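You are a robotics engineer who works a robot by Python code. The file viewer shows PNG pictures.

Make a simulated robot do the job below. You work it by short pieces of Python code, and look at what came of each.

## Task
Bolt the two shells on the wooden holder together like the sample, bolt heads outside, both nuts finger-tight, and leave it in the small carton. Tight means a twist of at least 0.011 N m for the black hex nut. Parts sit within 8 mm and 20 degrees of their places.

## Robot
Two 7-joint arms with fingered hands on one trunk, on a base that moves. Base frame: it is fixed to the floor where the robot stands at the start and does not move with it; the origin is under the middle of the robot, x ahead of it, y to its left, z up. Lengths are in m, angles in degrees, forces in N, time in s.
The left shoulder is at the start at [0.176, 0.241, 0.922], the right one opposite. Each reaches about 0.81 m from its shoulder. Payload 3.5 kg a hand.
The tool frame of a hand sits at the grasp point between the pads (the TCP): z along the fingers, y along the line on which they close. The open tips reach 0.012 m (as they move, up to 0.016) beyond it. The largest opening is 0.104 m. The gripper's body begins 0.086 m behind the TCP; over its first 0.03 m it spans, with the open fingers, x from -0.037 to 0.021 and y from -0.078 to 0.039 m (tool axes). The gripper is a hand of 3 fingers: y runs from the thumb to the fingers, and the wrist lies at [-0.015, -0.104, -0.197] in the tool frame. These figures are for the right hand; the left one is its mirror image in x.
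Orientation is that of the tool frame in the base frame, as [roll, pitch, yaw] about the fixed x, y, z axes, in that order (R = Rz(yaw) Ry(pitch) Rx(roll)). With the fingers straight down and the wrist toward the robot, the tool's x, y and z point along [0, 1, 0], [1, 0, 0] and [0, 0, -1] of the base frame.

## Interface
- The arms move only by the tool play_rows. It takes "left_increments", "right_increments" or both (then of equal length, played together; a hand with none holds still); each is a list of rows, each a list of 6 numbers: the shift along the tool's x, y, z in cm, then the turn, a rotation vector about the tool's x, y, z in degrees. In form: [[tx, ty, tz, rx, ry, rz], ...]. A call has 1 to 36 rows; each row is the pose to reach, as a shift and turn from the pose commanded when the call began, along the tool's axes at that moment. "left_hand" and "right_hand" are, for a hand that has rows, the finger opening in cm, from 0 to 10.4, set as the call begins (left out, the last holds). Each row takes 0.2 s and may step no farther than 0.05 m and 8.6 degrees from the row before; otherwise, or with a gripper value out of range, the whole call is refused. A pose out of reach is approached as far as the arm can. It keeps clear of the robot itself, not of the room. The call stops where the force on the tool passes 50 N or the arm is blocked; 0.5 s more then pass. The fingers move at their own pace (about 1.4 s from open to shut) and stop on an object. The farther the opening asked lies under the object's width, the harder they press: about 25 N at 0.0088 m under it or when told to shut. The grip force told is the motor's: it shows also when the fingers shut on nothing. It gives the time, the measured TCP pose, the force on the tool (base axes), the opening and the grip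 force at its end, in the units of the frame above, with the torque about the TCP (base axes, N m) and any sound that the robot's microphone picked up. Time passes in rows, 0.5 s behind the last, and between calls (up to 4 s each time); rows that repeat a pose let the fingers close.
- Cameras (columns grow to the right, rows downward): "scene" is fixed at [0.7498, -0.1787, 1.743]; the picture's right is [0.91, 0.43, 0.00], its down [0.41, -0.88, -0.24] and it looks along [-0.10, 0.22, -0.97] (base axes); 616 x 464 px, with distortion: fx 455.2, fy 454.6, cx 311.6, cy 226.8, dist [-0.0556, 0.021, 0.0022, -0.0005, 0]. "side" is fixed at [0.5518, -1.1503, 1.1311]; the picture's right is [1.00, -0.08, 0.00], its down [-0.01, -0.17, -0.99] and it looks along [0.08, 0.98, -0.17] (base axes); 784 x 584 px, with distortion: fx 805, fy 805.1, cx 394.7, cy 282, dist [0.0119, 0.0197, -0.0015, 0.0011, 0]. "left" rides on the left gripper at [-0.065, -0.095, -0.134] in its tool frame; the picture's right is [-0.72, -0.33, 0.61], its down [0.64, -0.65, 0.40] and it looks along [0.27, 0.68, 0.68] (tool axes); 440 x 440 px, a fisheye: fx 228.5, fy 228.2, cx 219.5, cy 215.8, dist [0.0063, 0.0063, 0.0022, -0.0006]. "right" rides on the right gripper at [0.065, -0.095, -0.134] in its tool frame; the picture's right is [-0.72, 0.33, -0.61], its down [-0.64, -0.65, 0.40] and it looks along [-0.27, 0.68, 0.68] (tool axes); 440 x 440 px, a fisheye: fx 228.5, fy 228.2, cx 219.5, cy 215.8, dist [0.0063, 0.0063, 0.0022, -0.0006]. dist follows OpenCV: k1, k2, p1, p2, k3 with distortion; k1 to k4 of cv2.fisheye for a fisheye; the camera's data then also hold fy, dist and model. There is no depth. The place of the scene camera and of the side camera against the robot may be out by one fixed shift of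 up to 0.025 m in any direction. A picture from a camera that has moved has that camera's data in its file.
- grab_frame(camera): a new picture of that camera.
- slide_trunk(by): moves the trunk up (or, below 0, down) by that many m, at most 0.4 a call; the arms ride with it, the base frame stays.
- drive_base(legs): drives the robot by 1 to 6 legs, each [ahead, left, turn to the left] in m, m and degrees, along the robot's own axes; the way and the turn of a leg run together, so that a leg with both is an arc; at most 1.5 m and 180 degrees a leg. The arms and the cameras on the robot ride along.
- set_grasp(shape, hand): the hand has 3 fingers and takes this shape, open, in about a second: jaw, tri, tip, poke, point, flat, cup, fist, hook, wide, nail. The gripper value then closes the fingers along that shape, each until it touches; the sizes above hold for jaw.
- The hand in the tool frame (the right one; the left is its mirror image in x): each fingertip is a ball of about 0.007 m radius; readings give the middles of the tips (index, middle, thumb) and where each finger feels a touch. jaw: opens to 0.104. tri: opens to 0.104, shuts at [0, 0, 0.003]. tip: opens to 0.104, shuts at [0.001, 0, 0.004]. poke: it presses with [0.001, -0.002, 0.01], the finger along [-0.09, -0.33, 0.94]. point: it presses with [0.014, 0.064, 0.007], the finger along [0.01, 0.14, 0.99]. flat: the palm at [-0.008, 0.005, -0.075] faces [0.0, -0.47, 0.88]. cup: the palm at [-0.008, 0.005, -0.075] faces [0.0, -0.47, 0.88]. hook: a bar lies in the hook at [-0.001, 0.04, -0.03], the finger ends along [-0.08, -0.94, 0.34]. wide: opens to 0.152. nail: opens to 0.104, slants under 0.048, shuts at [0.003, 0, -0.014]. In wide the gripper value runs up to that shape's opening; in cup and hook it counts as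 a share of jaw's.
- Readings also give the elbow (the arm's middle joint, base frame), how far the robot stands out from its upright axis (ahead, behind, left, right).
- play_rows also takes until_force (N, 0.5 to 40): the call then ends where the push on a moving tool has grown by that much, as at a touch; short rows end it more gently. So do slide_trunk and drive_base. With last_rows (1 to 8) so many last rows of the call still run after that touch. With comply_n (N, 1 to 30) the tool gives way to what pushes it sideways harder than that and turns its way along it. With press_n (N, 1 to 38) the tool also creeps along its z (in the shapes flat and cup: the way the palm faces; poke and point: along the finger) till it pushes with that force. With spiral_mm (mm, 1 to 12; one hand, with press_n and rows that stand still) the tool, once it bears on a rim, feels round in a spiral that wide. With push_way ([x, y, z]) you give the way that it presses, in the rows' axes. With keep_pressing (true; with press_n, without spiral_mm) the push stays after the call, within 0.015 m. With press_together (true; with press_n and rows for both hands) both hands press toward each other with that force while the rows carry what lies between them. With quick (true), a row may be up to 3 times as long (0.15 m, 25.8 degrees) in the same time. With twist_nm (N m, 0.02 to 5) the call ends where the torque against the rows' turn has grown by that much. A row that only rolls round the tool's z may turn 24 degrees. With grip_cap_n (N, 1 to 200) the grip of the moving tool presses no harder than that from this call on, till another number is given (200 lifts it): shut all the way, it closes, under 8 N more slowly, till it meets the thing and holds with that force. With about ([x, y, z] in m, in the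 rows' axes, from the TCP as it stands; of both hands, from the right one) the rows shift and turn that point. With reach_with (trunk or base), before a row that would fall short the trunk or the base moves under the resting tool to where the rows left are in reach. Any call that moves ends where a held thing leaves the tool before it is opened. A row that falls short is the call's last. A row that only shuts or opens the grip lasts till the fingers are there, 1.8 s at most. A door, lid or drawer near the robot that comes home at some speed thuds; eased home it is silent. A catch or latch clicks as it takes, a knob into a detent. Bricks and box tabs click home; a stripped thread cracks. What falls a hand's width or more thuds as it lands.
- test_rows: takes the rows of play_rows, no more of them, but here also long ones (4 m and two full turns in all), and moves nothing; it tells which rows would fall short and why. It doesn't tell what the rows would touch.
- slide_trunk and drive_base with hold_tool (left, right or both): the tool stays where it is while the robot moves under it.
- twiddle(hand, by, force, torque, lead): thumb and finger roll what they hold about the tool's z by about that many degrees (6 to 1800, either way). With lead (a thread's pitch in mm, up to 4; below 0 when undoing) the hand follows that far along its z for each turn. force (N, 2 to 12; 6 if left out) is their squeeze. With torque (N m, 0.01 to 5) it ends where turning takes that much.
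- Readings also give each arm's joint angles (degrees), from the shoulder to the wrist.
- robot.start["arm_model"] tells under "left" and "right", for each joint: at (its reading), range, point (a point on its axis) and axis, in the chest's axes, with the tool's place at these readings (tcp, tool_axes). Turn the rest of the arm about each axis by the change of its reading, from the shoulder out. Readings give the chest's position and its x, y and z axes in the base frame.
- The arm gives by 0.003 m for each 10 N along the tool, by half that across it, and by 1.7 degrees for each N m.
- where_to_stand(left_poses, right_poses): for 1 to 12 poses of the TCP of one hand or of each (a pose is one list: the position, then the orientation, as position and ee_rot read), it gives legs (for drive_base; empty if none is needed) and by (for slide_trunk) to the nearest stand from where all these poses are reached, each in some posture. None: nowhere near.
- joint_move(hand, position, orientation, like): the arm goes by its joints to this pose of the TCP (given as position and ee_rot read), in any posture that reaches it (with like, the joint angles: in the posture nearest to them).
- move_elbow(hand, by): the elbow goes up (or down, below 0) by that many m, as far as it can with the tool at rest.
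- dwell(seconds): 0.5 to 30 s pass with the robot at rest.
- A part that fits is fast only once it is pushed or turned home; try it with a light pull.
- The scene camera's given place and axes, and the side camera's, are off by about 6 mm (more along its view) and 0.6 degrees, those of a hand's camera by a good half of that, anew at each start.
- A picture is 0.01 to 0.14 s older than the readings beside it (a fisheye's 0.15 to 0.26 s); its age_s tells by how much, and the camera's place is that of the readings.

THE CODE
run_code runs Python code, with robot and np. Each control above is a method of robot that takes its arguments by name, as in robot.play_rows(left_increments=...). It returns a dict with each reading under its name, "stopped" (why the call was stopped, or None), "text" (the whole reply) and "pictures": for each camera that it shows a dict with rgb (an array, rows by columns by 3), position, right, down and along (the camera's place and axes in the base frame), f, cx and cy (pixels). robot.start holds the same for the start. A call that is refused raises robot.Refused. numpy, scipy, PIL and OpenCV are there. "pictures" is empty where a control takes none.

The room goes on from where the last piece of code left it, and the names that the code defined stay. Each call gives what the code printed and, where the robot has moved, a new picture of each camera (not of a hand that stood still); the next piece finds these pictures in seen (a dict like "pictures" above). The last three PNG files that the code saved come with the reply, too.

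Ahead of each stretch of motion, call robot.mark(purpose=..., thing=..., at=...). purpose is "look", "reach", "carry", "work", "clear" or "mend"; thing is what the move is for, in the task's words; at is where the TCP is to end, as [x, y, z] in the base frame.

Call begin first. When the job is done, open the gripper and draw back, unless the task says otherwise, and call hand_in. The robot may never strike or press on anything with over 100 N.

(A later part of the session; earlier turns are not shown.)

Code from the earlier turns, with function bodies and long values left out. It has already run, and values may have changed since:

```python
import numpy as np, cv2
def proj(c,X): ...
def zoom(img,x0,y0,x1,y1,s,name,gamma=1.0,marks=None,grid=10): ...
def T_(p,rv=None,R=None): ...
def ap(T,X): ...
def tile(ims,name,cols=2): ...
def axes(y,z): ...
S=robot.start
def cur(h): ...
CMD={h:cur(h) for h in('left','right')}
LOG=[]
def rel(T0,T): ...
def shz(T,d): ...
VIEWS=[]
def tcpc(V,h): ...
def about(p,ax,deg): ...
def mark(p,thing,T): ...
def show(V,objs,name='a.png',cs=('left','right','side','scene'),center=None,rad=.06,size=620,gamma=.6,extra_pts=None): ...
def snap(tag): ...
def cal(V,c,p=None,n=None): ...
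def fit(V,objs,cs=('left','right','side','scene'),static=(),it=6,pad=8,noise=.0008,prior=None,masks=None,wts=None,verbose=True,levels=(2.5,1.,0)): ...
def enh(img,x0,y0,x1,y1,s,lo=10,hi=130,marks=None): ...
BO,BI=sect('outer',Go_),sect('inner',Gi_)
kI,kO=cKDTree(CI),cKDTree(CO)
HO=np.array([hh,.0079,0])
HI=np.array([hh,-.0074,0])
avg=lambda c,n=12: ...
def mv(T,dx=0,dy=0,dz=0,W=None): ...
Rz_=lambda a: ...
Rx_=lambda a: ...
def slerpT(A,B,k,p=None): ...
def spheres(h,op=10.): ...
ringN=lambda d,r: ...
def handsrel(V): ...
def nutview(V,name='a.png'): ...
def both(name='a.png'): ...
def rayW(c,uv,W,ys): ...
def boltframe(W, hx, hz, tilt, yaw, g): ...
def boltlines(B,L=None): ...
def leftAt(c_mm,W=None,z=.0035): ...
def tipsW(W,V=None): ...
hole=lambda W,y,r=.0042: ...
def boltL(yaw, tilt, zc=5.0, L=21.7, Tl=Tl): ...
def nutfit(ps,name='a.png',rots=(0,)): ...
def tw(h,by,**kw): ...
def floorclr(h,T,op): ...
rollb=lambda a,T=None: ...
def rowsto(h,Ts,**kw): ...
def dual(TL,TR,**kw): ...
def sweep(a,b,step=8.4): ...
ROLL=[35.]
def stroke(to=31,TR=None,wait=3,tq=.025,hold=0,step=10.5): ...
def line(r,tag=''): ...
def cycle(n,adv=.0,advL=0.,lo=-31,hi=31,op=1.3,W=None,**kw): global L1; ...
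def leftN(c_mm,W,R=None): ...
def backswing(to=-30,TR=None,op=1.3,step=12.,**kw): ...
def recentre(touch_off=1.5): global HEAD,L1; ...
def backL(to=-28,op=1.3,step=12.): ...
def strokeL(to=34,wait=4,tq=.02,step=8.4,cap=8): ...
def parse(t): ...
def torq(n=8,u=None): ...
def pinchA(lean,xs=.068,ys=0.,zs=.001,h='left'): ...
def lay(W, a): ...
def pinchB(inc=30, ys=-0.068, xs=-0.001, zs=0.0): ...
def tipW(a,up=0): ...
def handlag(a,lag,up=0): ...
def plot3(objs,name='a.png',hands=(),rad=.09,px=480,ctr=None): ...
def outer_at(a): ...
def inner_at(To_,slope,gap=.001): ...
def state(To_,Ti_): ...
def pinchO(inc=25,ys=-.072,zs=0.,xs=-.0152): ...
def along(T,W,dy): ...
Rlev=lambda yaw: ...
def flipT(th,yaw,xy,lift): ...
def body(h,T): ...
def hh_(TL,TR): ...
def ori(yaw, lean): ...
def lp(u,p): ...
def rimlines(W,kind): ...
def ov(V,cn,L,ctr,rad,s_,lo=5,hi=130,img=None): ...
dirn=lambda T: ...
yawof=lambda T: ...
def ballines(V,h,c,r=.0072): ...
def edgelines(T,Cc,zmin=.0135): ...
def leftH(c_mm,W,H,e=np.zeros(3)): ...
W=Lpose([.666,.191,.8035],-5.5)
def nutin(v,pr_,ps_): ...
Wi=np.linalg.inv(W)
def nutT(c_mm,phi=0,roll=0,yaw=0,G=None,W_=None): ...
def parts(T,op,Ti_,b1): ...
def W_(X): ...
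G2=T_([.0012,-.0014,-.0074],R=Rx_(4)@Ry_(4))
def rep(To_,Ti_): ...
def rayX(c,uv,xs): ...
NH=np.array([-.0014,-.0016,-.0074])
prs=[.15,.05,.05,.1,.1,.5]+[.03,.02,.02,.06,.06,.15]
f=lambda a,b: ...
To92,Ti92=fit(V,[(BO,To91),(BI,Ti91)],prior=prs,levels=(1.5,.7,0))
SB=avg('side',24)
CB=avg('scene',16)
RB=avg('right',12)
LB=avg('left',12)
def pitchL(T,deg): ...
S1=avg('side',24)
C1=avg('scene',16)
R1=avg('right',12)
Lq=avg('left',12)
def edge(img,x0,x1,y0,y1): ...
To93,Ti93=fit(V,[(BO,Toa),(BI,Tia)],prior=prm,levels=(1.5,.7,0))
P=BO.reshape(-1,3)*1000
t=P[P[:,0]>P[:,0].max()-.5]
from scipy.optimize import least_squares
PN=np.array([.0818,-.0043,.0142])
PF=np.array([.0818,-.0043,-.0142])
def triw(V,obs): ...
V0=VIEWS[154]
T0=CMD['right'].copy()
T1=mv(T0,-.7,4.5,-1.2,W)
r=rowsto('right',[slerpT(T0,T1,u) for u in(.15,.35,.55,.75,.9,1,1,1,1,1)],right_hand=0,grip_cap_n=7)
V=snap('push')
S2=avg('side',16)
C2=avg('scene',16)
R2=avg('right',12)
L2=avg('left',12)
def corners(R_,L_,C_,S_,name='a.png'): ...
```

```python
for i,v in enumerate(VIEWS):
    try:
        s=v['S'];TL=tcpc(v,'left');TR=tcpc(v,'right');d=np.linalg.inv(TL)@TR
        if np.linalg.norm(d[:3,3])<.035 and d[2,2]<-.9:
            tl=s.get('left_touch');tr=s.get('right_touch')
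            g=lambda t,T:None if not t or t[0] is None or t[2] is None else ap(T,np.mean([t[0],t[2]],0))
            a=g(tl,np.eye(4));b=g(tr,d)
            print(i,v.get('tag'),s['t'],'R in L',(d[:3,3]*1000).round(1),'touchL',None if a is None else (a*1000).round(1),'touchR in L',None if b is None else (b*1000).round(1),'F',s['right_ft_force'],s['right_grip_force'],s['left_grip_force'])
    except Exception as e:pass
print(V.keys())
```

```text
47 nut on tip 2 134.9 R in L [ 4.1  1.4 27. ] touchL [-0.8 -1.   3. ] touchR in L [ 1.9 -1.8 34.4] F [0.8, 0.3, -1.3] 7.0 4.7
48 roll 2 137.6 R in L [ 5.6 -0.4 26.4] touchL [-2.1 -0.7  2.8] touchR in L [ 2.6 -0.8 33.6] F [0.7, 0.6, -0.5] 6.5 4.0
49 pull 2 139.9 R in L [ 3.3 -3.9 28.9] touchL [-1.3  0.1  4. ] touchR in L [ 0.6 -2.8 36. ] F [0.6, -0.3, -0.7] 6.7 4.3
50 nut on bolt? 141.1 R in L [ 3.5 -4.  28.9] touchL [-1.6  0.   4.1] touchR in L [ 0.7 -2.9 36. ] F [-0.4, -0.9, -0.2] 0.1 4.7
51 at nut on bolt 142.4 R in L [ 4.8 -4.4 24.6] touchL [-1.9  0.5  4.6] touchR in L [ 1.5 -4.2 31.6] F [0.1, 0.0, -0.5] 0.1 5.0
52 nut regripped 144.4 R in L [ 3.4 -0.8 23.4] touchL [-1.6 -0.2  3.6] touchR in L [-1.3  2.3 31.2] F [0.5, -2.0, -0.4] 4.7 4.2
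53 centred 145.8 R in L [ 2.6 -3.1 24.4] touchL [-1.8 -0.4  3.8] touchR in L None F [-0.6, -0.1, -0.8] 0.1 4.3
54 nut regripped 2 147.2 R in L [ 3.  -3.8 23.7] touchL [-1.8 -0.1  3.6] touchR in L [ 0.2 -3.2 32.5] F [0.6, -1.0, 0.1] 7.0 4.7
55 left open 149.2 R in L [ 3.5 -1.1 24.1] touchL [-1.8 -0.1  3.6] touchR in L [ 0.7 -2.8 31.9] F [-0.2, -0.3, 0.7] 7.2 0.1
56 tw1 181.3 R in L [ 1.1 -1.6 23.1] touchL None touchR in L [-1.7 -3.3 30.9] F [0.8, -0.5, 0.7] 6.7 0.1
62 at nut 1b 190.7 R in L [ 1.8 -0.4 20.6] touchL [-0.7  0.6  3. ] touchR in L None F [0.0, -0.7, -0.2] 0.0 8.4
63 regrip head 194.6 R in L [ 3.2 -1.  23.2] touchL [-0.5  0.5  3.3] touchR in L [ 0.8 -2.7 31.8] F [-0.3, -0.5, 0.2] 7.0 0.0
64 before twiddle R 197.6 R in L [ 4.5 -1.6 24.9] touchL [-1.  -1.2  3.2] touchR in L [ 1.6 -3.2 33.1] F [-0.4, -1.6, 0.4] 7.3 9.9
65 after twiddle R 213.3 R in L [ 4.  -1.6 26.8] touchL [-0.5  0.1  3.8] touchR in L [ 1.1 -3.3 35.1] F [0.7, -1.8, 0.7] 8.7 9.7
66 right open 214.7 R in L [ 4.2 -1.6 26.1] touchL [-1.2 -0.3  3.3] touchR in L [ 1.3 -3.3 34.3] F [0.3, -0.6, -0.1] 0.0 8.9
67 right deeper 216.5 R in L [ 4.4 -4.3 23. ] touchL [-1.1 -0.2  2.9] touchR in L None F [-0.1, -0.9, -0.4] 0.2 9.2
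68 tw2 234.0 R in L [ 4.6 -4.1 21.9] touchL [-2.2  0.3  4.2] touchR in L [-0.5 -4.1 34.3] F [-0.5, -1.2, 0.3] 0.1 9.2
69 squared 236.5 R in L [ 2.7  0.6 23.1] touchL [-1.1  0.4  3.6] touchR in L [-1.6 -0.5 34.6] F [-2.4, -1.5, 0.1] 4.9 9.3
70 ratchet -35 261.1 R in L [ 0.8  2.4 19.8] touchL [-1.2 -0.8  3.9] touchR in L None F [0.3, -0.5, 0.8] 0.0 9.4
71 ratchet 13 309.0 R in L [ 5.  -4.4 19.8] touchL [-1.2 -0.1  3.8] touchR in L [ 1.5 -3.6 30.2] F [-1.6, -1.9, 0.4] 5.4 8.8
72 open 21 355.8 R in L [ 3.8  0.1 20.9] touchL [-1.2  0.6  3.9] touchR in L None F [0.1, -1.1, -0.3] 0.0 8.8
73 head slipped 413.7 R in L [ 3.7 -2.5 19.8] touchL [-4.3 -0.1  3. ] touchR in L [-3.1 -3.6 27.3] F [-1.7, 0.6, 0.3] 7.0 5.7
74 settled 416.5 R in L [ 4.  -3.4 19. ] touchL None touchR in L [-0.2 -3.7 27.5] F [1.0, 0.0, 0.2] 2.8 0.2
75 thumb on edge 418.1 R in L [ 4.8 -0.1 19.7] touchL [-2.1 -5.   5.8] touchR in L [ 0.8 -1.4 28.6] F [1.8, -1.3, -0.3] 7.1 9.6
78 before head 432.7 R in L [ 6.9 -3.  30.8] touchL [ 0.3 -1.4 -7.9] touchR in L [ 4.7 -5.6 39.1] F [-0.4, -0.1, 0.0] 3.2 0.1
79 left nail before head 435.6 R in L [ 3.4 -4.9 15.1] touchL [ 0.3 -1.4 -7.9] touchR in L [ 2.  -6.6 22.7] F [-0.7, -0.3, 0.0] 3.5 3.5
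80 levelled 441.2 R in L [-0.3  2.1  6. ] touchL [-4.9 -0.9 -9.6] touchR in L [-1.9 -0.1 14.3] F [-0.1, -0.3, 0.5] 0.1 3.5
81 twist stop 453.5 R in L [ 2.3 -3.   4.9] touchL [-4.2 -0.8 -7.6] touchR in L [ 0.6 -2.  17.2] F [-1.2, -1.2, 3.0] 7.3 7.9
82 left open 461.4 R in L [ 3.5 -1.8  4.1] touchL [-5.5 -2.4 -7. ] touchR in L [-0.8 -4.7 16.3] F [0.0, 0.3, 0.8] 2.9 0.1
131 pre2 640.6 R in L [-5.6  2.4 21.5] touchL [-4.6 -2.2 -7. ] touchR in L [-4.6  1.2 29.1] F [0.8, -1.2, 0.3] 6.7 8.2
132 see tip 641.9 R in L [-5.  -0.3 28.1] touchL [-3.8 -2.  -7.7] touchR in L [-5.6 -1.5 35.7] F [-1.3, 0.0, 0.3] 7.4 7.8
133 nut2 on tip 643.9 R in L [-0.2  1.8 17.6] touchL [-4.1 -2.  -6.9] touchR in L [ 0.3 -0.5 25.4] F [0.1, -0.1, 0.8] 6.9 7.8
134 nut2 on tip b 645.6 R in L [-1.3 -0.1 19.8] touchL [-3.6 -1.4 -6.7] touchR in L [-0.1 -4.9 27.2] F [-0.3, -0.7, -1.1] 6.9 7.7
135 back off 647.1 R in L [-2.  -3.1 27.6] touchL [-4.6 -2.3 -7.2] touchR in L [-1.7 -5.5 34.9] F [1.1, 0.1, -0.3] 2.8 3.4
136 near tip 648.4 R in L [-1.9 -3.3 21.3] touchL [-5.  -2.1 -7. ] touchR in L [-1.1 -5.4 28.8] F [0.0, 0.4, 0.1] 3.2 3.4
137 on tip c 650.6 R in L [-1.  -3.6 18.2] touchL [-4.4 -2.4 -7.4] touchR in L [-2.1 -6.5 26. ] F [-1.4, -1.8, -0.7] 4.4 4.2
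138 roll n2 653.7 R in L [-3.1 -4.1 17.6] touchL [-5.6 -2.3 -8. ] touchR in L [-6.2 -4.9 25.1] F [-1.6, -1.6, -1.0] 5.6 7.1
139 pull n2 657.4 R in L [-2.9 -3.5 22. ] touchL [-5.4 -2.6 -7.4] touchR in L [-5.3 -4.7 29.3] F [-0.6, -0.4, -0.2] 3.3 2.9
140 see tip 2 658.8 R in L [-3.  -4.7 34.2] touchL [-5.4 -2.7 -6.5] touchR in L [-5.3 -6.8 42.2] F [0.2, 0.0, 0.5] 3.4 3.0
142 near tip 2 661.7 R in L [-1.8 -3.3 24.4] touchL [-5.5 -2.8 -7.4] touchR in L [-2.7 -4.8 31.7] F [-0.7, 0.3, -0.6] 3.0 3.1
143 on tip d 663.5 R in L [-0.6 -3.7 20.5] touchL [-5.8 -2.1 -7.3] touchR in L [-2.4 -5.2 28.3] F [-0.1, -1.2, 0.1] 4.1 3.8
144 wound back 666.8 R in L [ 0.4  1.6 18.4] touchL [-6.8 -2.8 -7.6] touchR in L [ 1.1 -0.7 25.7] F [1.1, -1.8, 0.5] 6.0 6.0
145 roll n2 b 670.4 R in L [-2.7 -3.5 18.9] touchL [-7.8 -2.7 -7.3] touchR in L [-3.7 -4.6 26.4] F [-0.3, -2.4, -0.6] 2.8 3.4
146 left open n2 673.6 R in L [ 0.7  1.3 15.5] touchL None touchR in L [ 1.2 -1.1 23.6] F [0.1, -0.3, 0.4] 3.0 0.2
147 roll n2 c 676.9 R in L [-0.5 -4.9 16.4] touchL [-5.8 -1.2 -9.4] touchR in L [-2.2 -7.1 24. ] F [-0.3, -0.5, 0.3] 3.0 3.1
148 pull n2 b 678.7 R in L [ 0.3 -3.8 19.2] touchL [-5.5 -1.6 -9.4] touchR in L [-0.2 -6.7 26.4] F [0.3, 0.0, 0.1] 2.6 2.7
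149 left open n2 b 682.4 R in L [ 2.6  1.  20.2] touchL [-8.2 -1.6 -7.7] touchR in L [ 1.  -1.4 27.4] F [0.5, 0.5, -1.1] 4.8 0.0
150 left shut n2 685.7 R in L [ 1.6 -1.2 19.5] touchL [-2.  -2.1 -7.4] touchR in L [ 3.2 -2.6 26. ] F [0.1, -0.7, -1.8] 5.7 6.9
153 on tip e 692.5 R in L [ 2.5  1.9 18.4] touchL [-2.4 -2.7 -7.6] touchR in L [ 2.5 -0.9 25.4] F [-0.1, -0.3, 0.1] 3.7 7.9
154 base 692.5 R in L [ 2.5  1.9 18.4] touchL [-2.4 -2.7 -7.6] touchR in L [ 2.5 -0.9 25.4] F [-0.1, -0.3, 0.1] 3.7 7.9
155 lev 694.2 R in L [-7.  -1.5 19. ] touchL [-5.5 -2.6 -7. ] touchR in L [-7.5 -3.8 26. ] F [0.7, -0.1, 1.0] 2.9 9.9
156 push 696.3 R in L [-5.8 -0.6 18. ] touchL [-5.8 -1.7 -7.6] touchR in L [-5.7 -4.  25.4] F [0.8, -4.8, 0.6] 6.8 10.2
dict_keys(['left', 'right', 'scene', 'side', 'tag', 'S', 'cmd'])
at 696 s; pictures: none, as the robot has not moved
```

```python
A=sweep(ROLL[0],34,6.5);n=len(A)
T0=CMD['right'].copy()
TR=[T0@about(G2[:3,3],np.array([0,0,1.]),9*(k+1)/n) for k in range(n)]
TL=[rollb(a) for a in A]
mark('work','start nut 2 on bolt 2',TL[-1])
r=dual(TL+[TL[-1]]*3,TR+[TR[-1]]*3);ROLL[0]=34;line(r)
print({k:v for k,v in r.items() if 'sound' in k or 'heard' in k})
V=snap('roll n2 d');rep(To93,Ti93)
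def d2d(V):
    s=V['S'];d=np.linalg.inv(tcpc(V,'left'))@tcpc(V,'right');g=lambda t,T:ap(T,np.mean([t[0],t[2]],0))
    try:print('touch distance',((g(s['right_touch'],d)-g(s['left_touch'],np.eye(4)))*1000).round(1))
    except Exception as e:print('no touch')
d2d(V)
S3=avg('side',12);C3=avg('scene',12);R3=avg('right',8);L3=avg('left',8)
tile([enh(R2,170,225,245,300,9,5,170),enh(R3,170,225,245,300,9,5,170),zoom(S3,388,288,420,320,20,None,.55),zoom(C3,340,138,372,170,20,None,.5)],'b.png',2)
```

```text
699.2 FL [1.83, 3.29, 1.85] FR [-0.86, -3.24, -0.28] g 10.2 7.1 L [[-5, 2, -9], None, [-6, -7, -8]] R [[1, 3, -8], None, [0, -7, -8]]
{}
roll n2 d 157 left cam-cmd [-2.   4.5  2.5] read-cmd [-1.5  2.9  2.7] rot [-0.4  0.2 -0. ]
roll n2 d 157 right cam-cmd [-0.6  0.5  0.8] read-cmd [-1.3 -0.4  0.2] rot [-0.2 -0.  -0.1]
nut [ 29.3 -23.1  -3.8] cmd [ 28.5 -23.5  -4.5] read [ 28.7 -24.   -3.2] head [26.1  8.7  0.3] outer hole [29.  -0.9 -2.5] inner hole [ 24.2 -24.7   3. ]
touch distance [ 2.8  2.6 33.4]
at 699 s; pictures: scene, right, left, side, b.png
```

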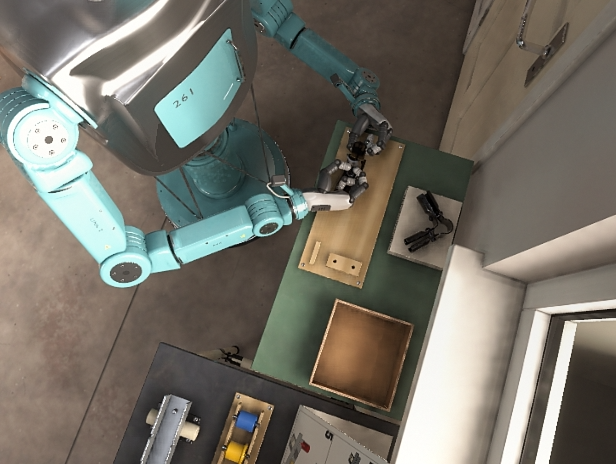

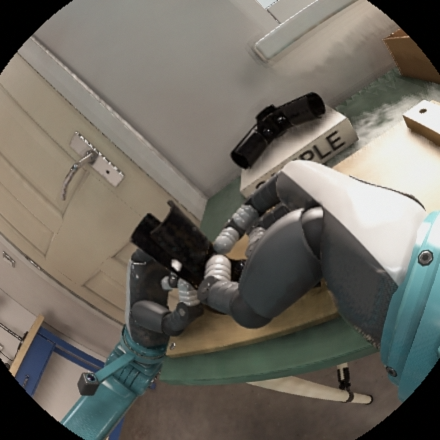

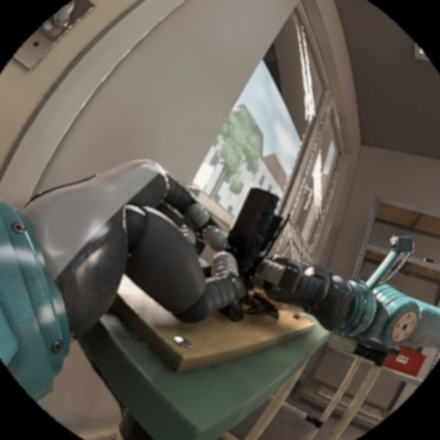

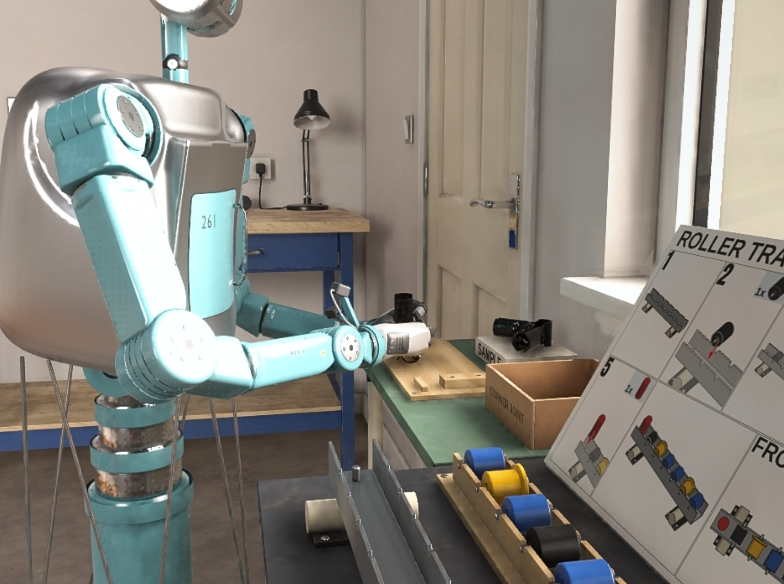

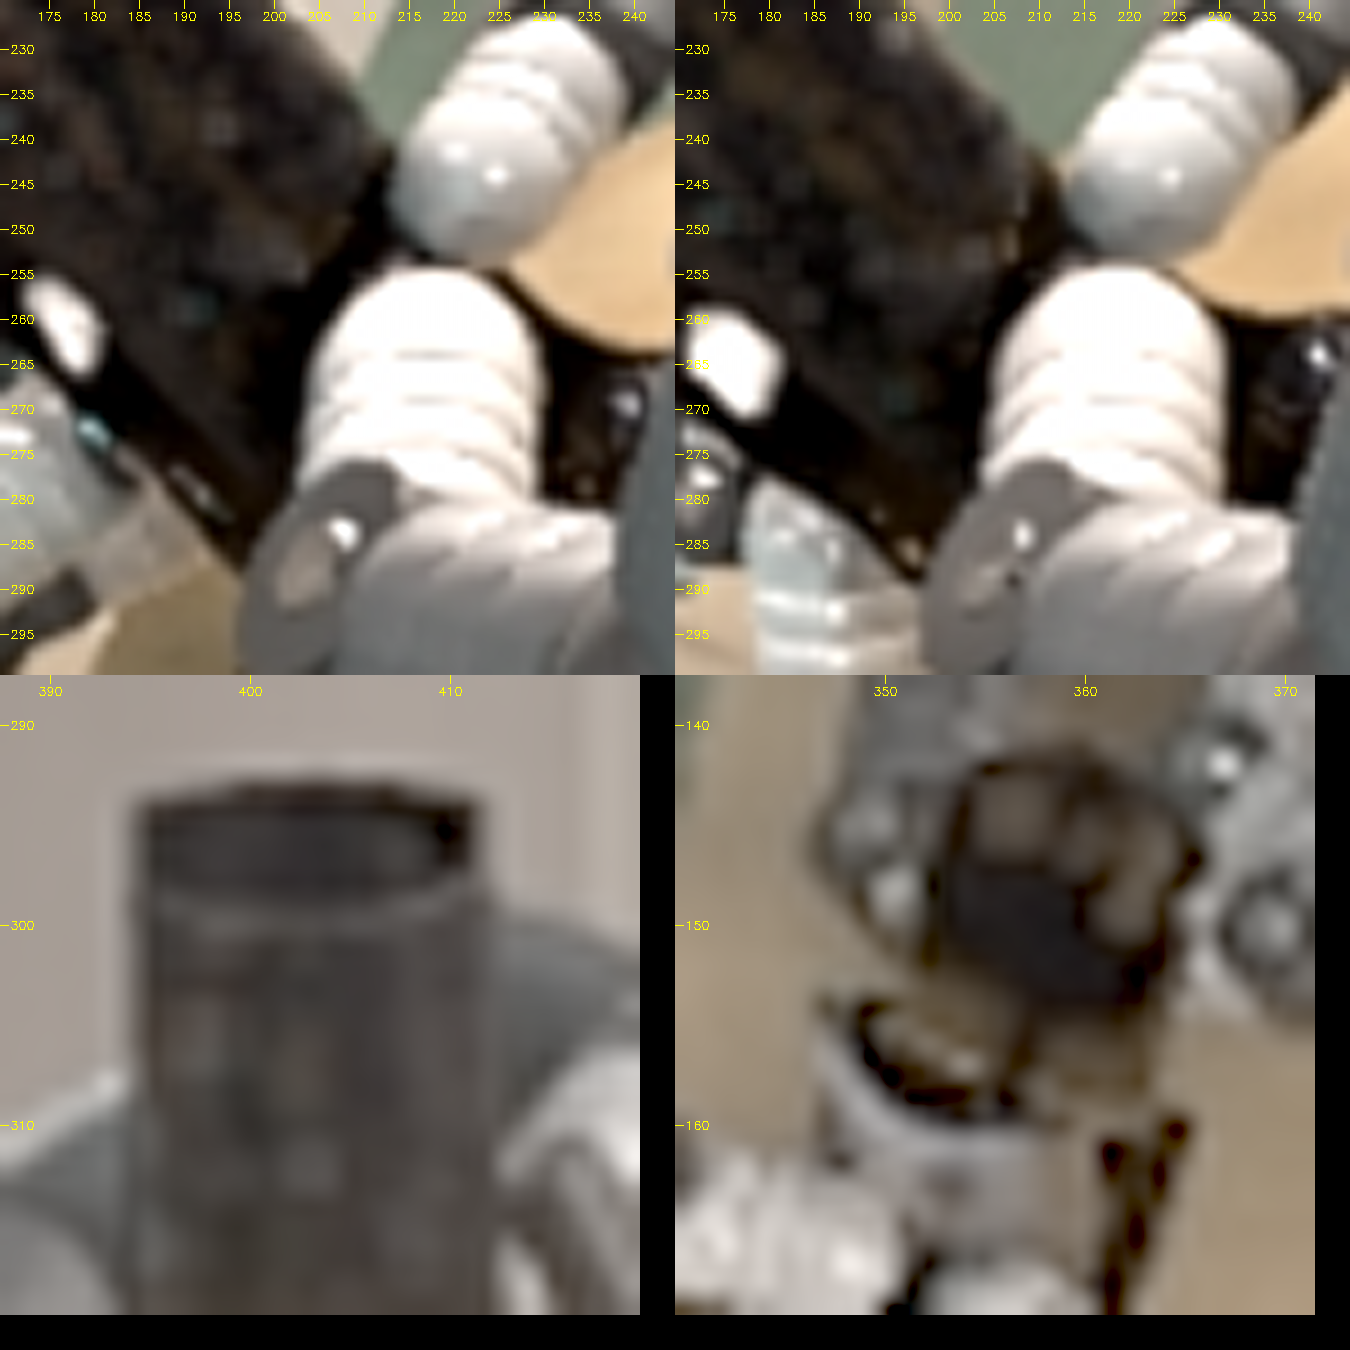

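```python
T0=CMD['right'].copy();T1=mv(T0,0,-6,0,W)
mark('work','light pull on nut 2',T1)
r=rowsto('right',[slerpT(T0,T1,u) for u in(.2,.45,.7,.9,1,1,1,1,1,1)]);line(r)
V=snap('pull n2 d');rep(To93,Ti93);d2d(V)
S4=avg('side',12);C4=avg('scene',12);R4=avg('right',8);L4=avg('left',8)
tile([enh(R3,170,225,245,300,9,5,170),enh(R4,170,225,245,300,9,5,170),enh(L3,200,220,300,320,7,5,150),enh(L4,200,220,300,320,7,5,150)],'b.png',2)
```

```text
t 701.3
  + left_mean force : [0.61, -0.8, 0.57]
  + left_touch : [[-0.0056, 0.0033, -0.0068], None, [-0.006, -0.0073, -0.0079]]
  + right_mean force : [-1.33, 0.92, -0.89]
  + right_touch : [[0.0038, 0.002, -0.007], None, [0.0014, -0.0073, -0.008]]
  + right joints allow a turn about the tool's z of : [180.0, -90.0]
 701.3 FL [0.61, -0.8, 0.57] FR [-1.33, 0.92, -0.89] g 10.2 7.2 L [[-6, 3, -7], None, [-6, -7, -8]] R [[4, 2, -7], None, [1, -7, -8]]
pull n2 d 158 left cam-cmd [-0.6  1.3  2.8] read-cmd [-0.3  1.   2.1] rot [-0.4  0.4  0.5]
pull n2 d 158 right cam-cmd [-0.9  2.2  0.1] read-cmd [-0.6  3.4 -0.1] rot [-0.1 -0.  -0.2]
nut [ 28.6 -27.4  -3.4] cmd [ 28.5 -29.5  -4.5] read [ 28.4 -26.2  -3.6] head [26.5  5.6 -1.3] outer hole [29.  -0.9 -2.5] inner hole [ 24.2 -24.7   3. ]
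touch distance [ 0.6  0.8 32.9]
at 701 s; pictures: scene, right, side, b.png
```

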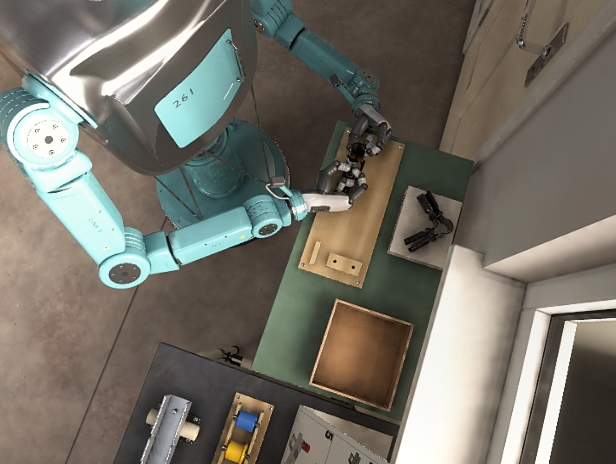

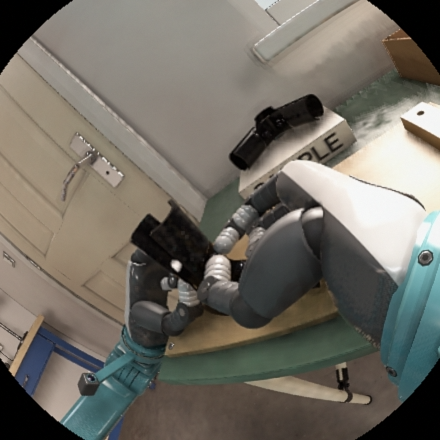

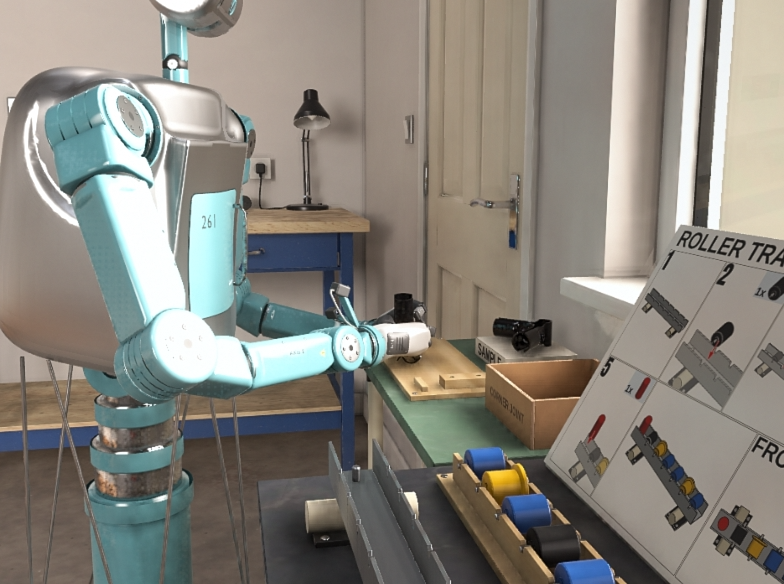

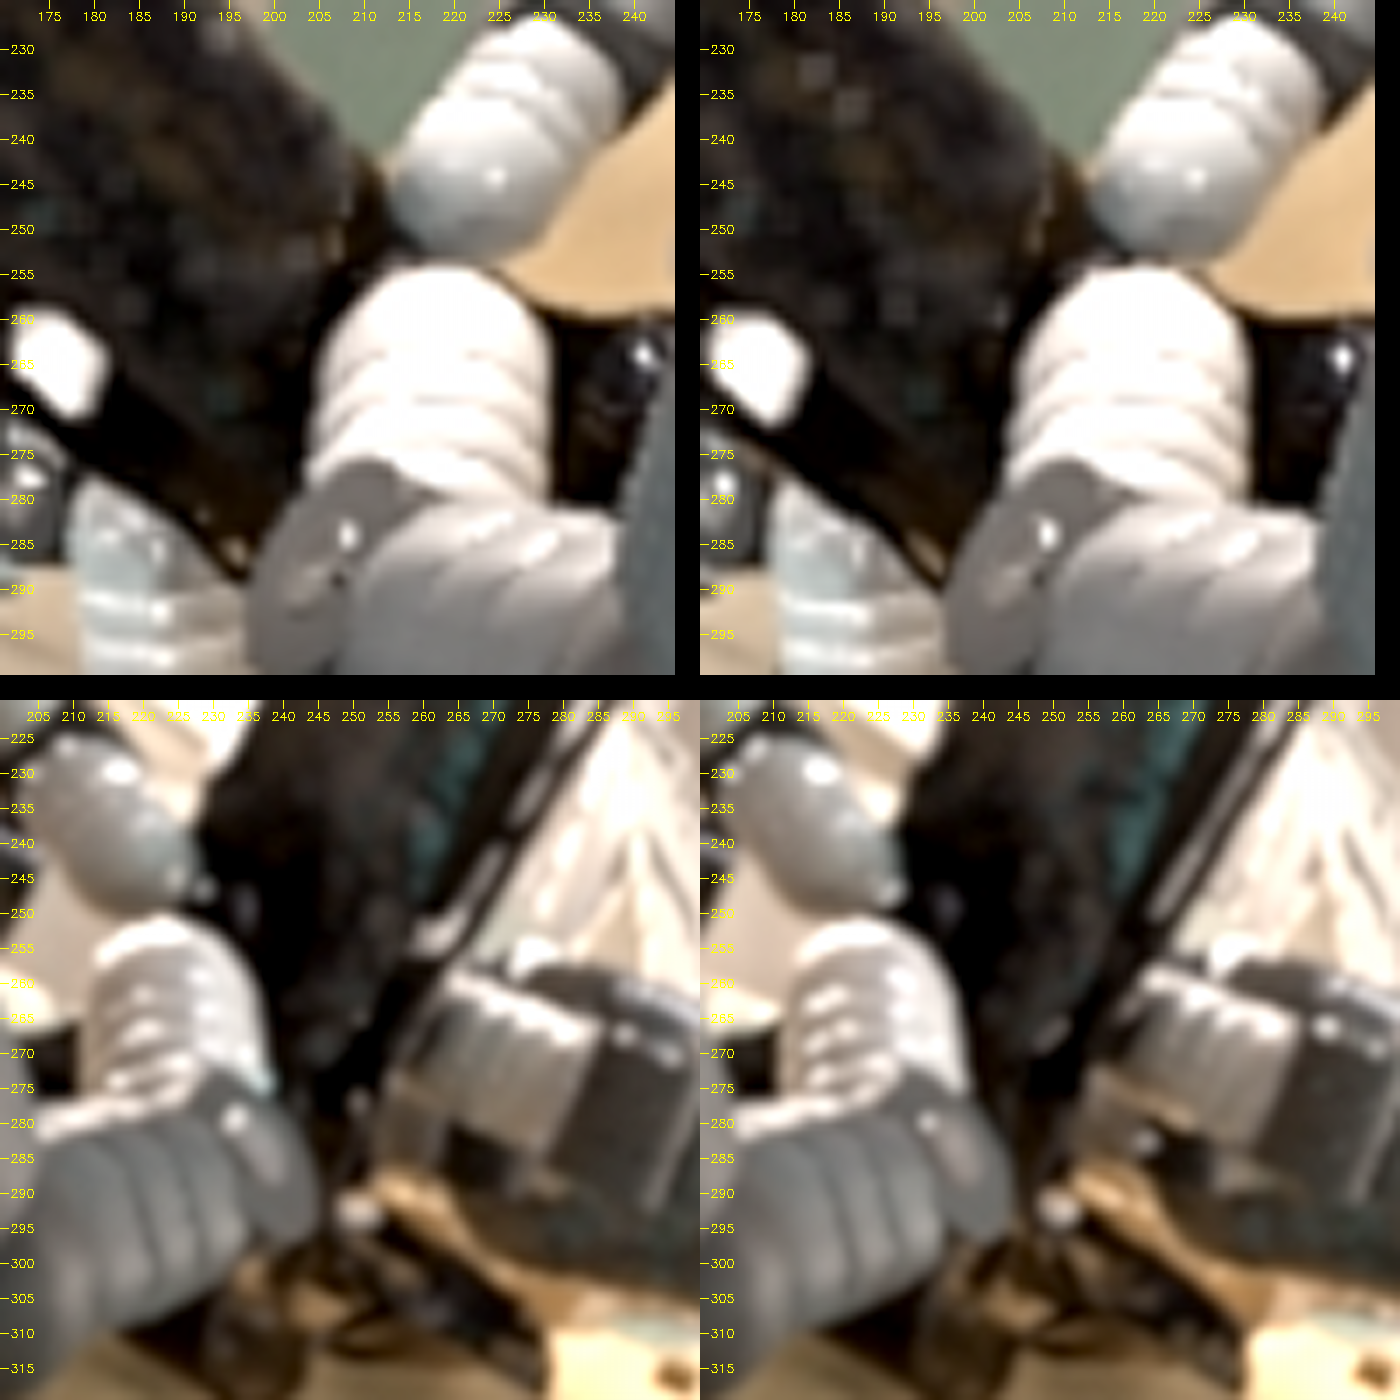

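```python
T0=CMD['right'].copy();T1=mv(T0,0,-2,0,W)
r=rowsto('right',[slerpT(T0,T1,u) for u in(.5,1,1,1,1,1)]);line(r)
V=snap('pull n2 e');d2d(V)
To94,Ti94=fit(V,[(BO,To93),(BI,Ti92)],prior=prs,levels=(2.5,1.5,.7,0))
rep(To94,Ti94);print((Wi@To94)[:3,:2].T.round(3).tolist(),(Wi@Ti94)[:3,:2].T.round(3).tolist())
show(V,[ap(To94,BO),ap(Ti94,BI)],'a.png',center=ap(W,np.array([.04,-.015,0])),rad=.06)
```

```text
t 702.5
  + left_mean force : [-0.1, -0.07, 0.66]
  + right_mean force : [-0.32, 0.19, -1.12]
  + right_touch : [[0.0043, 0.002, -0.0072], None, [0.0026, -0.007, -0.0086]]
  + right joints allow a turn about the tool's z of : [180.0, -100.0]
  + stopped in row 4 (left hand) : the held thing left the tool; the commanded pose is now the measured one
STOPPED: stopped in row 4 (left hand): the held thing left the tool; the commanded pose is now the measured one
 702.5 FL [-0.1, -0.07, 0.66] FR [-0.32, 0.19, -1.12] g 9.9 7.1 L None R [[4, 2, -7], None, [3, -7, -9]]
pull n2 e 159 left cam-cmd [-0.8  1.5  2.6] read-cmd [-0.4  1.2  2. ] rot [-0.3  0.4  0.5]
pull n2 e 159 right cam-cmd [0.2 0.1 0.6] read-cmd [0. 0. 0.] rot [ 0.  -0.1 -0.1]
touch distance [ 0.   1.2 35.3]
fit 272.7 moved [ 0.4 -2.3  1.8  8.6  0.   0.   1.1 -1.4 -3.2  3.9 -1.1 -4. ] cam offs [ 0.2  0.2  0.  -0.1 -0.  -0.7]
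nut [ 27.6 -29.4  -3.1] cmd [ 27.7 -29.4  -3. ] read [ 27.7 -29.4  -3. ] head [26.4  6.  -1.3] outer hole [29.3 -3.5  2.7] inner hole [ 26.7 -21.3  -0.7]
[[1.0, -0.025, 0.014], [0.022, 0.986, 0.163]] [[0.981, -0.192, 0.025], [0.191, 0.981, 0.031]]
at 703 s; pictures: scene, right, side, a.png
```

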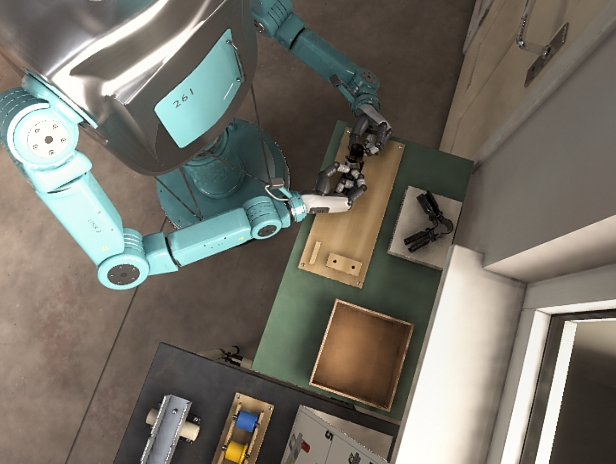

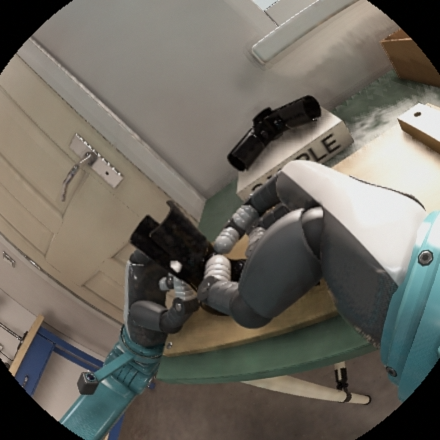

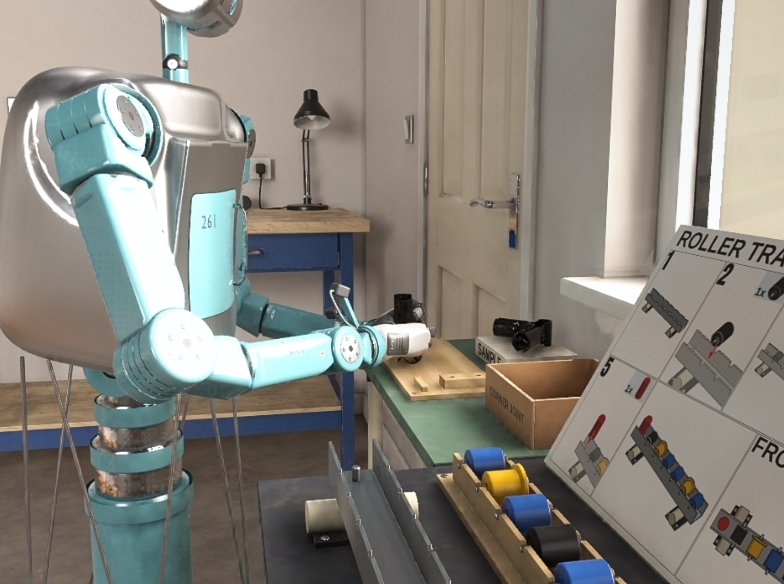

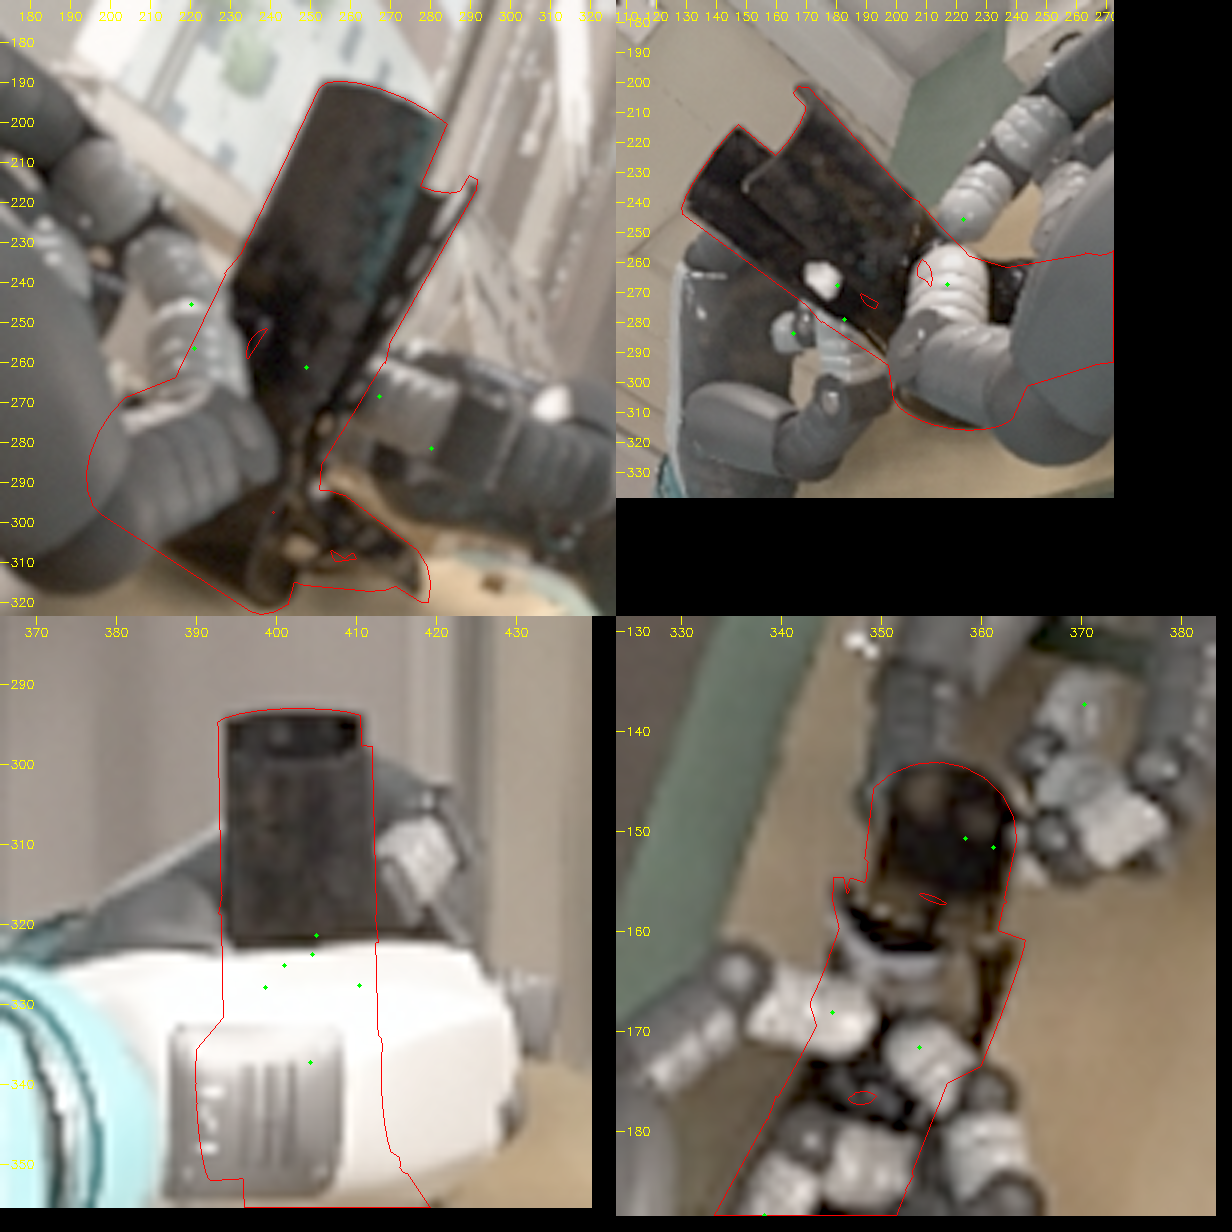

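```python
print(len(LOG))
for i,t in enumerate(LOG):
    if 'rolled' in t or 'stroke' in t:
        print(i,[l[:260] for l in t.split('\n') if any(k in l for k in('roll','stroke','touch','t =','t:'))][:6]);print()
for i in range(54,72):print(i,VIEWS[i]['tag'],VIEWS[i]['S']['t'],[ (k,v) for k,v in VIEWS[i]['S'].items() if 'roll' in k or 'twiddle' in k or 'stroke' in k])
print(S['left_fingertips'],S['left_opening'])
```

```text
259
65 ['t: 213.3', 'left_ee_rot: [100.4, 89.6, 3.4]', 'left_touch: [[-0.0006, 0.0051, 0.0032], -, [-0.0005, -0.005, 0.0044]]', 'right_ee_rot: [179.7, -84.6, 84.9]', 'stands out: [0.477, 0.24, 0.426, 0.351]', 'fingers rolled: 93.0']

70 ['t: 234.0', 'left_ee_rot: [110.1, 89.6, 13.0]', 'left_touch: [[-0.0021, 0.0057, 0.0054], -, [-0.0024, -0.0051, 0.0029]]', 'right_ee_rot: [179.7, -84.6, 84.9]', 'stands out: [0.482, 0.24, 0.425, 0.346]', 'fingers rolled: 92.0']

54 nut regripped 2 147.2 []
55 left open 149.2 []
56 tw1 181.3 [('fingers rolled', 723.0), ('strokes', 15)]
57 set back 183.8 [('fingers rolled', 723.0), ('strokes', 15)]
58 before head 185.1 [('fingers rolled', 723.0), ('strokes', 15)]
59 at head 186.0 [('fingers rolled', 723.0), ('strokes', 15)]
60 head gripped 188.0 [('fingers rolled', 723.0), ('strokes', 15)]
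61 bolt level 189.1 [('fingers rolled', 723.0), ('strokes', 15)]
62 at nut 1b 190.7 [('fingers rolled', 723.0), ('strokes', 15)]
63 regrip head 194.6 [('fingers rolled', 723.0), ('strokes', 15)]
64 before twiddle R 197.6 [('fingers rolled', 723.0), ('strokes', 15)]
65 after twiddle R 213.3 [('fingers rolled', 93.0), ('strokes', 4)]
66 right open 214.7 [('fingers rolled', 93.0), ('strokes', 4)]
67 right deeper 216.5 [('fingers rolled', 93.0), ('strokes', 4)]
68 tw2 234.0 [('fingers rolled', 92.0), ('strokes', 7)]
69 squared 236.5 [('fingers rolled', 92.0), ('strokes', 7)]
70 ratchet -35 261.1 [('fingers rolled', 92.0), ('strokes', 7)]
71 ratchet 13 309.0 [('fingers rolled', 92.0), ('strokes', 7)]
[[-0.004, 0.0027, -0.0141], [0.0088, -0.0029, -0.0595], [-0.0021, -0.0069, -0.0164]] 0.0
at 703 s; pictures: none, as the robot has not moved
```

```python
CMD['left']=cur('left');CMD['right']=cur('right')
def Lframe(hp_mm,yaw,pit):
    R0=W[:3,:3]@axes([0,0,-1],[0,-1,0]);R=W[:3,:3]@Rx_(yaw)@Rz_(-pit)@W[:3,:3].T@R0
    T=T_(ap(W,np.array(hp_mm)/1000)-R@NH,R=R);ax=R.T@(W[:3,:3]@Rx_(yaw)@np.array([0,-1.,0]));return T,ax
Tt,ax=Lframe([29.5,7.1,3.],5,3);print(Tt.round(3),ax.round(3),(W[:3,:3].T@Tt[:3,2]).round(3))
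def clrL(T,op,To_):
    s=spheres('left',op);X=ap(np.linalg.inv(To_),ap(T,s[:,:3]));d=(kO.query(X)[0]-s[:,3])*1000
    return [round(float(x),1) for x in(d[:24].min(),d[24:56].min(),d[56:].min())]
for a in(-45,-38,-31,-20,0,20,31,38,45,52):
    T=Tt@about(NH,ax,a);print(a,floorclr('left',T,12.),clrL(T,12.,To94),clrL(T,3.,To94))
Ts=[Tt@about(NH,ax,a) for a in(34,20,0,-20,-31,-38,-45,-20,0,20,38,45,52)]
t=robot.test_rows(left_increments=[rel(CMD['left'],T) for T in Ts]);print(t['text'])
print(S['left_joint angles'],[j['range'] for j in robot.start['arm_model']['left']['joints']] if 'joints' in robot.start['arm_model']['left'] else robot.start['arm_model']['left'].keys())
c=W_(ap(CMD['right'],G2[:3,3]));print('right nut',c,(W[:3,:3].T@CMD['right'][:3,:3]).round(3))
b1=ap(W,np.array([.0153,-.0405,-.001]))
for ro in(-12,-8,-4,0,4,8,12,16):print(ro,parts(nutT(c,5.5,ro),3.5,Ti94,b1))
```

```text
[[ 0.     1.    -0.009  0.665]
 [ 0.052 -0.009 -0.999  0.191]
 [-0.999  0.    -0.052  0.831]
 [ 0.     0.     0.     1.   ]] [-0.052 -0.     0.999] [-0.052 -0.995 -0.087]
-45 6.3 [5.3, 3.7, 16.0] [6.3, 4.5, 16.0]
-38 8.6 [6.6, 4.4, 15.8] [7.6, 5.0, 15.8]
-31 11.4 [7.6, 5.3, 16.1] [7.9, 5.6, 16.1]
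-20 16.5 [7.6, 7.0, 17.4] [8.0, 6.7, 17.4]
0 27.8 [7.7, 9.4, 20.5] [8.0, 9.0, 20.5]
20 26.2 [7.3, 9.3, 22.8] [7.0, 9.0, 22.8]
31 18.4 [5.8, 9.2, 23.4] [5.8, 8.9, 23.4]
38 13.7 [4.9, 8.9, 23.8] [5.2, 8.8, 23.8]
45 9.4 [4.0, 7.8, 24.4] [4.6, 8.8, 24.4]
52 5.5 [3.3, 6.7, 23.7] [4.1, 7.9, 23.7]
every row is in reach
left fingertips at the last pose, as now bent (base frame): [[0.663, 0.205, 0.839], [0.668, 0.251, 0.827], [0.658, 0.207, 0.83]]
[-0.7, 8.1, 2.5, 87.2, 132.0, -59.5, -58.7] dict_keys(['at', 'range', 'point', 'axis', 'slides', 'tcp', 'tool_axes'])
right nut [ 27.7 -29.4  -3. ] [[ 0.993 -0.071 -0.094]
 [ 0.094 -0.01   0.996]
 [-0.072 -0.997 -0.004]]
-12 [3.0, 4.9, 6.7, 5.6]
-8 [3.5, 4.2, 6.2, 5.7]
-4 [4.1, 3.6, 5.7, 5.3]
0 [4.6, 2.9, 5.3, 4.8]
4 [5.2, 2.3, 4.9, 4.5]
8 [5.8, 1.6, 4.4, 4.1]
12 [6.0, 1.0, 3.8, 3.8]
16 [6.2, 0.4, 3.1, 3.6]
at 703 s; pictures: scene, side
```

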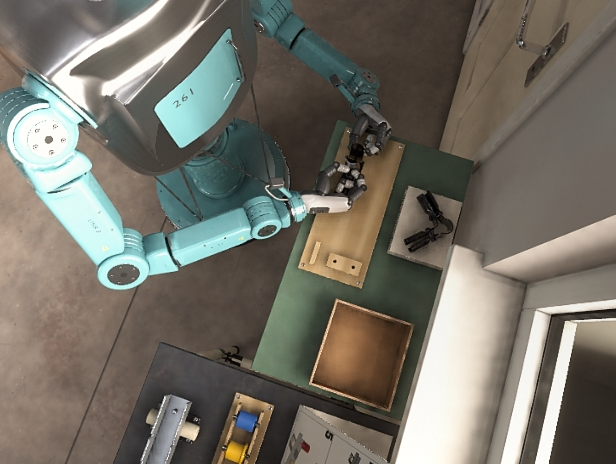

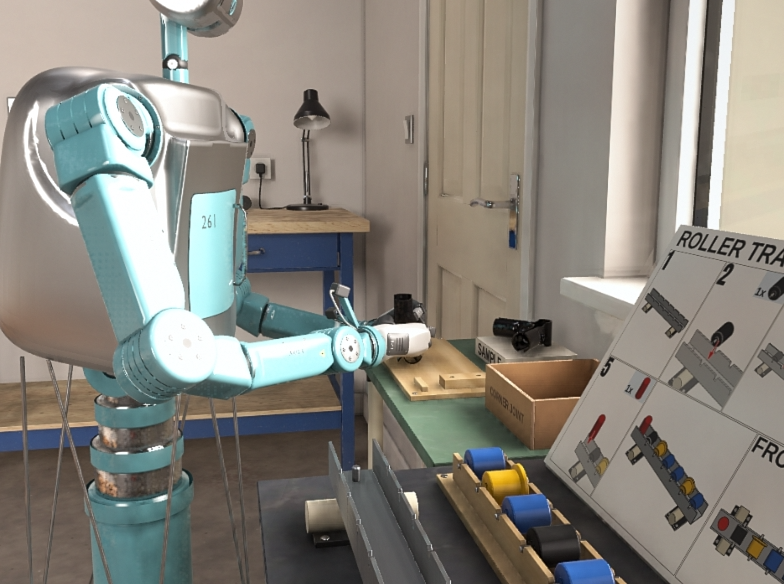

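```python
OFFL=np.array([2.,2.,1.5])
L1,AX=Lframe(np.array([29.5,7.1,3.])-OFFL,5,3);HEAD=NH.copy()
A=[34]+sweep(34,-36,11);n=len(A)
TL=[shz(CMD['left'],[0,0,-.002])]+[shz(rollb(a),[0,0,-.003*(1-(k+1)/(n-1))]) for k,a in enumerate(A[1:])]
T0=CMD['right'].copy();T1=mv(T0,.3,6,2.3,W)
TR=[slerpT(T0,T1,min(1,max(0,(k-1)/(n-3)))) for k in range(n)]
mark('reach','head of bolt 2',TL[-1])
r=dual(TL,TR,left_hand=1.25,quick=True);ROLL[0]=-36;line(r)
V=snap('back n2')
To95,Ti95=fit(V,[(BO,To94),(BI,mv(Ti94,0,5,1.5,W))],prior=prs,levels=(2.5,1.5,.7,0))
rep(To95,Ti95);print((Wi@To95)[:3,:2].T.round(3).tolist(),(Wi@Ti95)[:3,:2].T.round(3).tolist())
show(V,[ap(To95,BO),ap(Ti95,BI)],'a.png',center=ap(W,np.array([.04,-.015,0])),rad=.06)
tile([enh(avg('left',8),190,215,270,295,8,5,150),enh(avg('right',8),150,235,230,315,8,5,170)],'b.png',2)
```

```text
704.9 FL [0.7, 0.5, -0.5] FR [0.4, -0.3, -2.2] g 0.0 6.9 L [None, None, [-6, -13, -8]] R [[4, 1, -8], None, [2, -7, -7]]
back n2 160 left cam-cmd [-2.1  0.6 -1.4] read-cmd [-4.2  0.9 -0.6] rot [ 0.1 -0.3 -0. ]
back n2 160 right cam-cmd [-0.2 -0.9  1.2] read-cmd [ 1.  -0.8  0.4] rot [ 0.1 -0.  -0.1]
fit 195.0 moved [ 1.2  1.2  0.3 -1.6  1.1 -0.1  6.  -9.6  8.7  3.2  0.5  0.3] cam offs [ 0.3  0.2 -0.4  0.  -0.5 -0.7]
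nut [ 28.5 -24.9  -0.7] cmd [ 28.  -23.4  -0.7] read [ 28.4 -24.1  -1.8] head [25.7  5.7  3.4] outer hole [30.6 -2.2  2.1] inner hole [ 30.3 -27.1  10.3]
[[1.0, -0.024, -0.008], [0.025, 0.991, 0.131]] [[0.982, -0.186, 0.016], [0.184, 0.978, 0.095]]
at 705 s; pictures: scene, right, left, side, a.png, b.png
```

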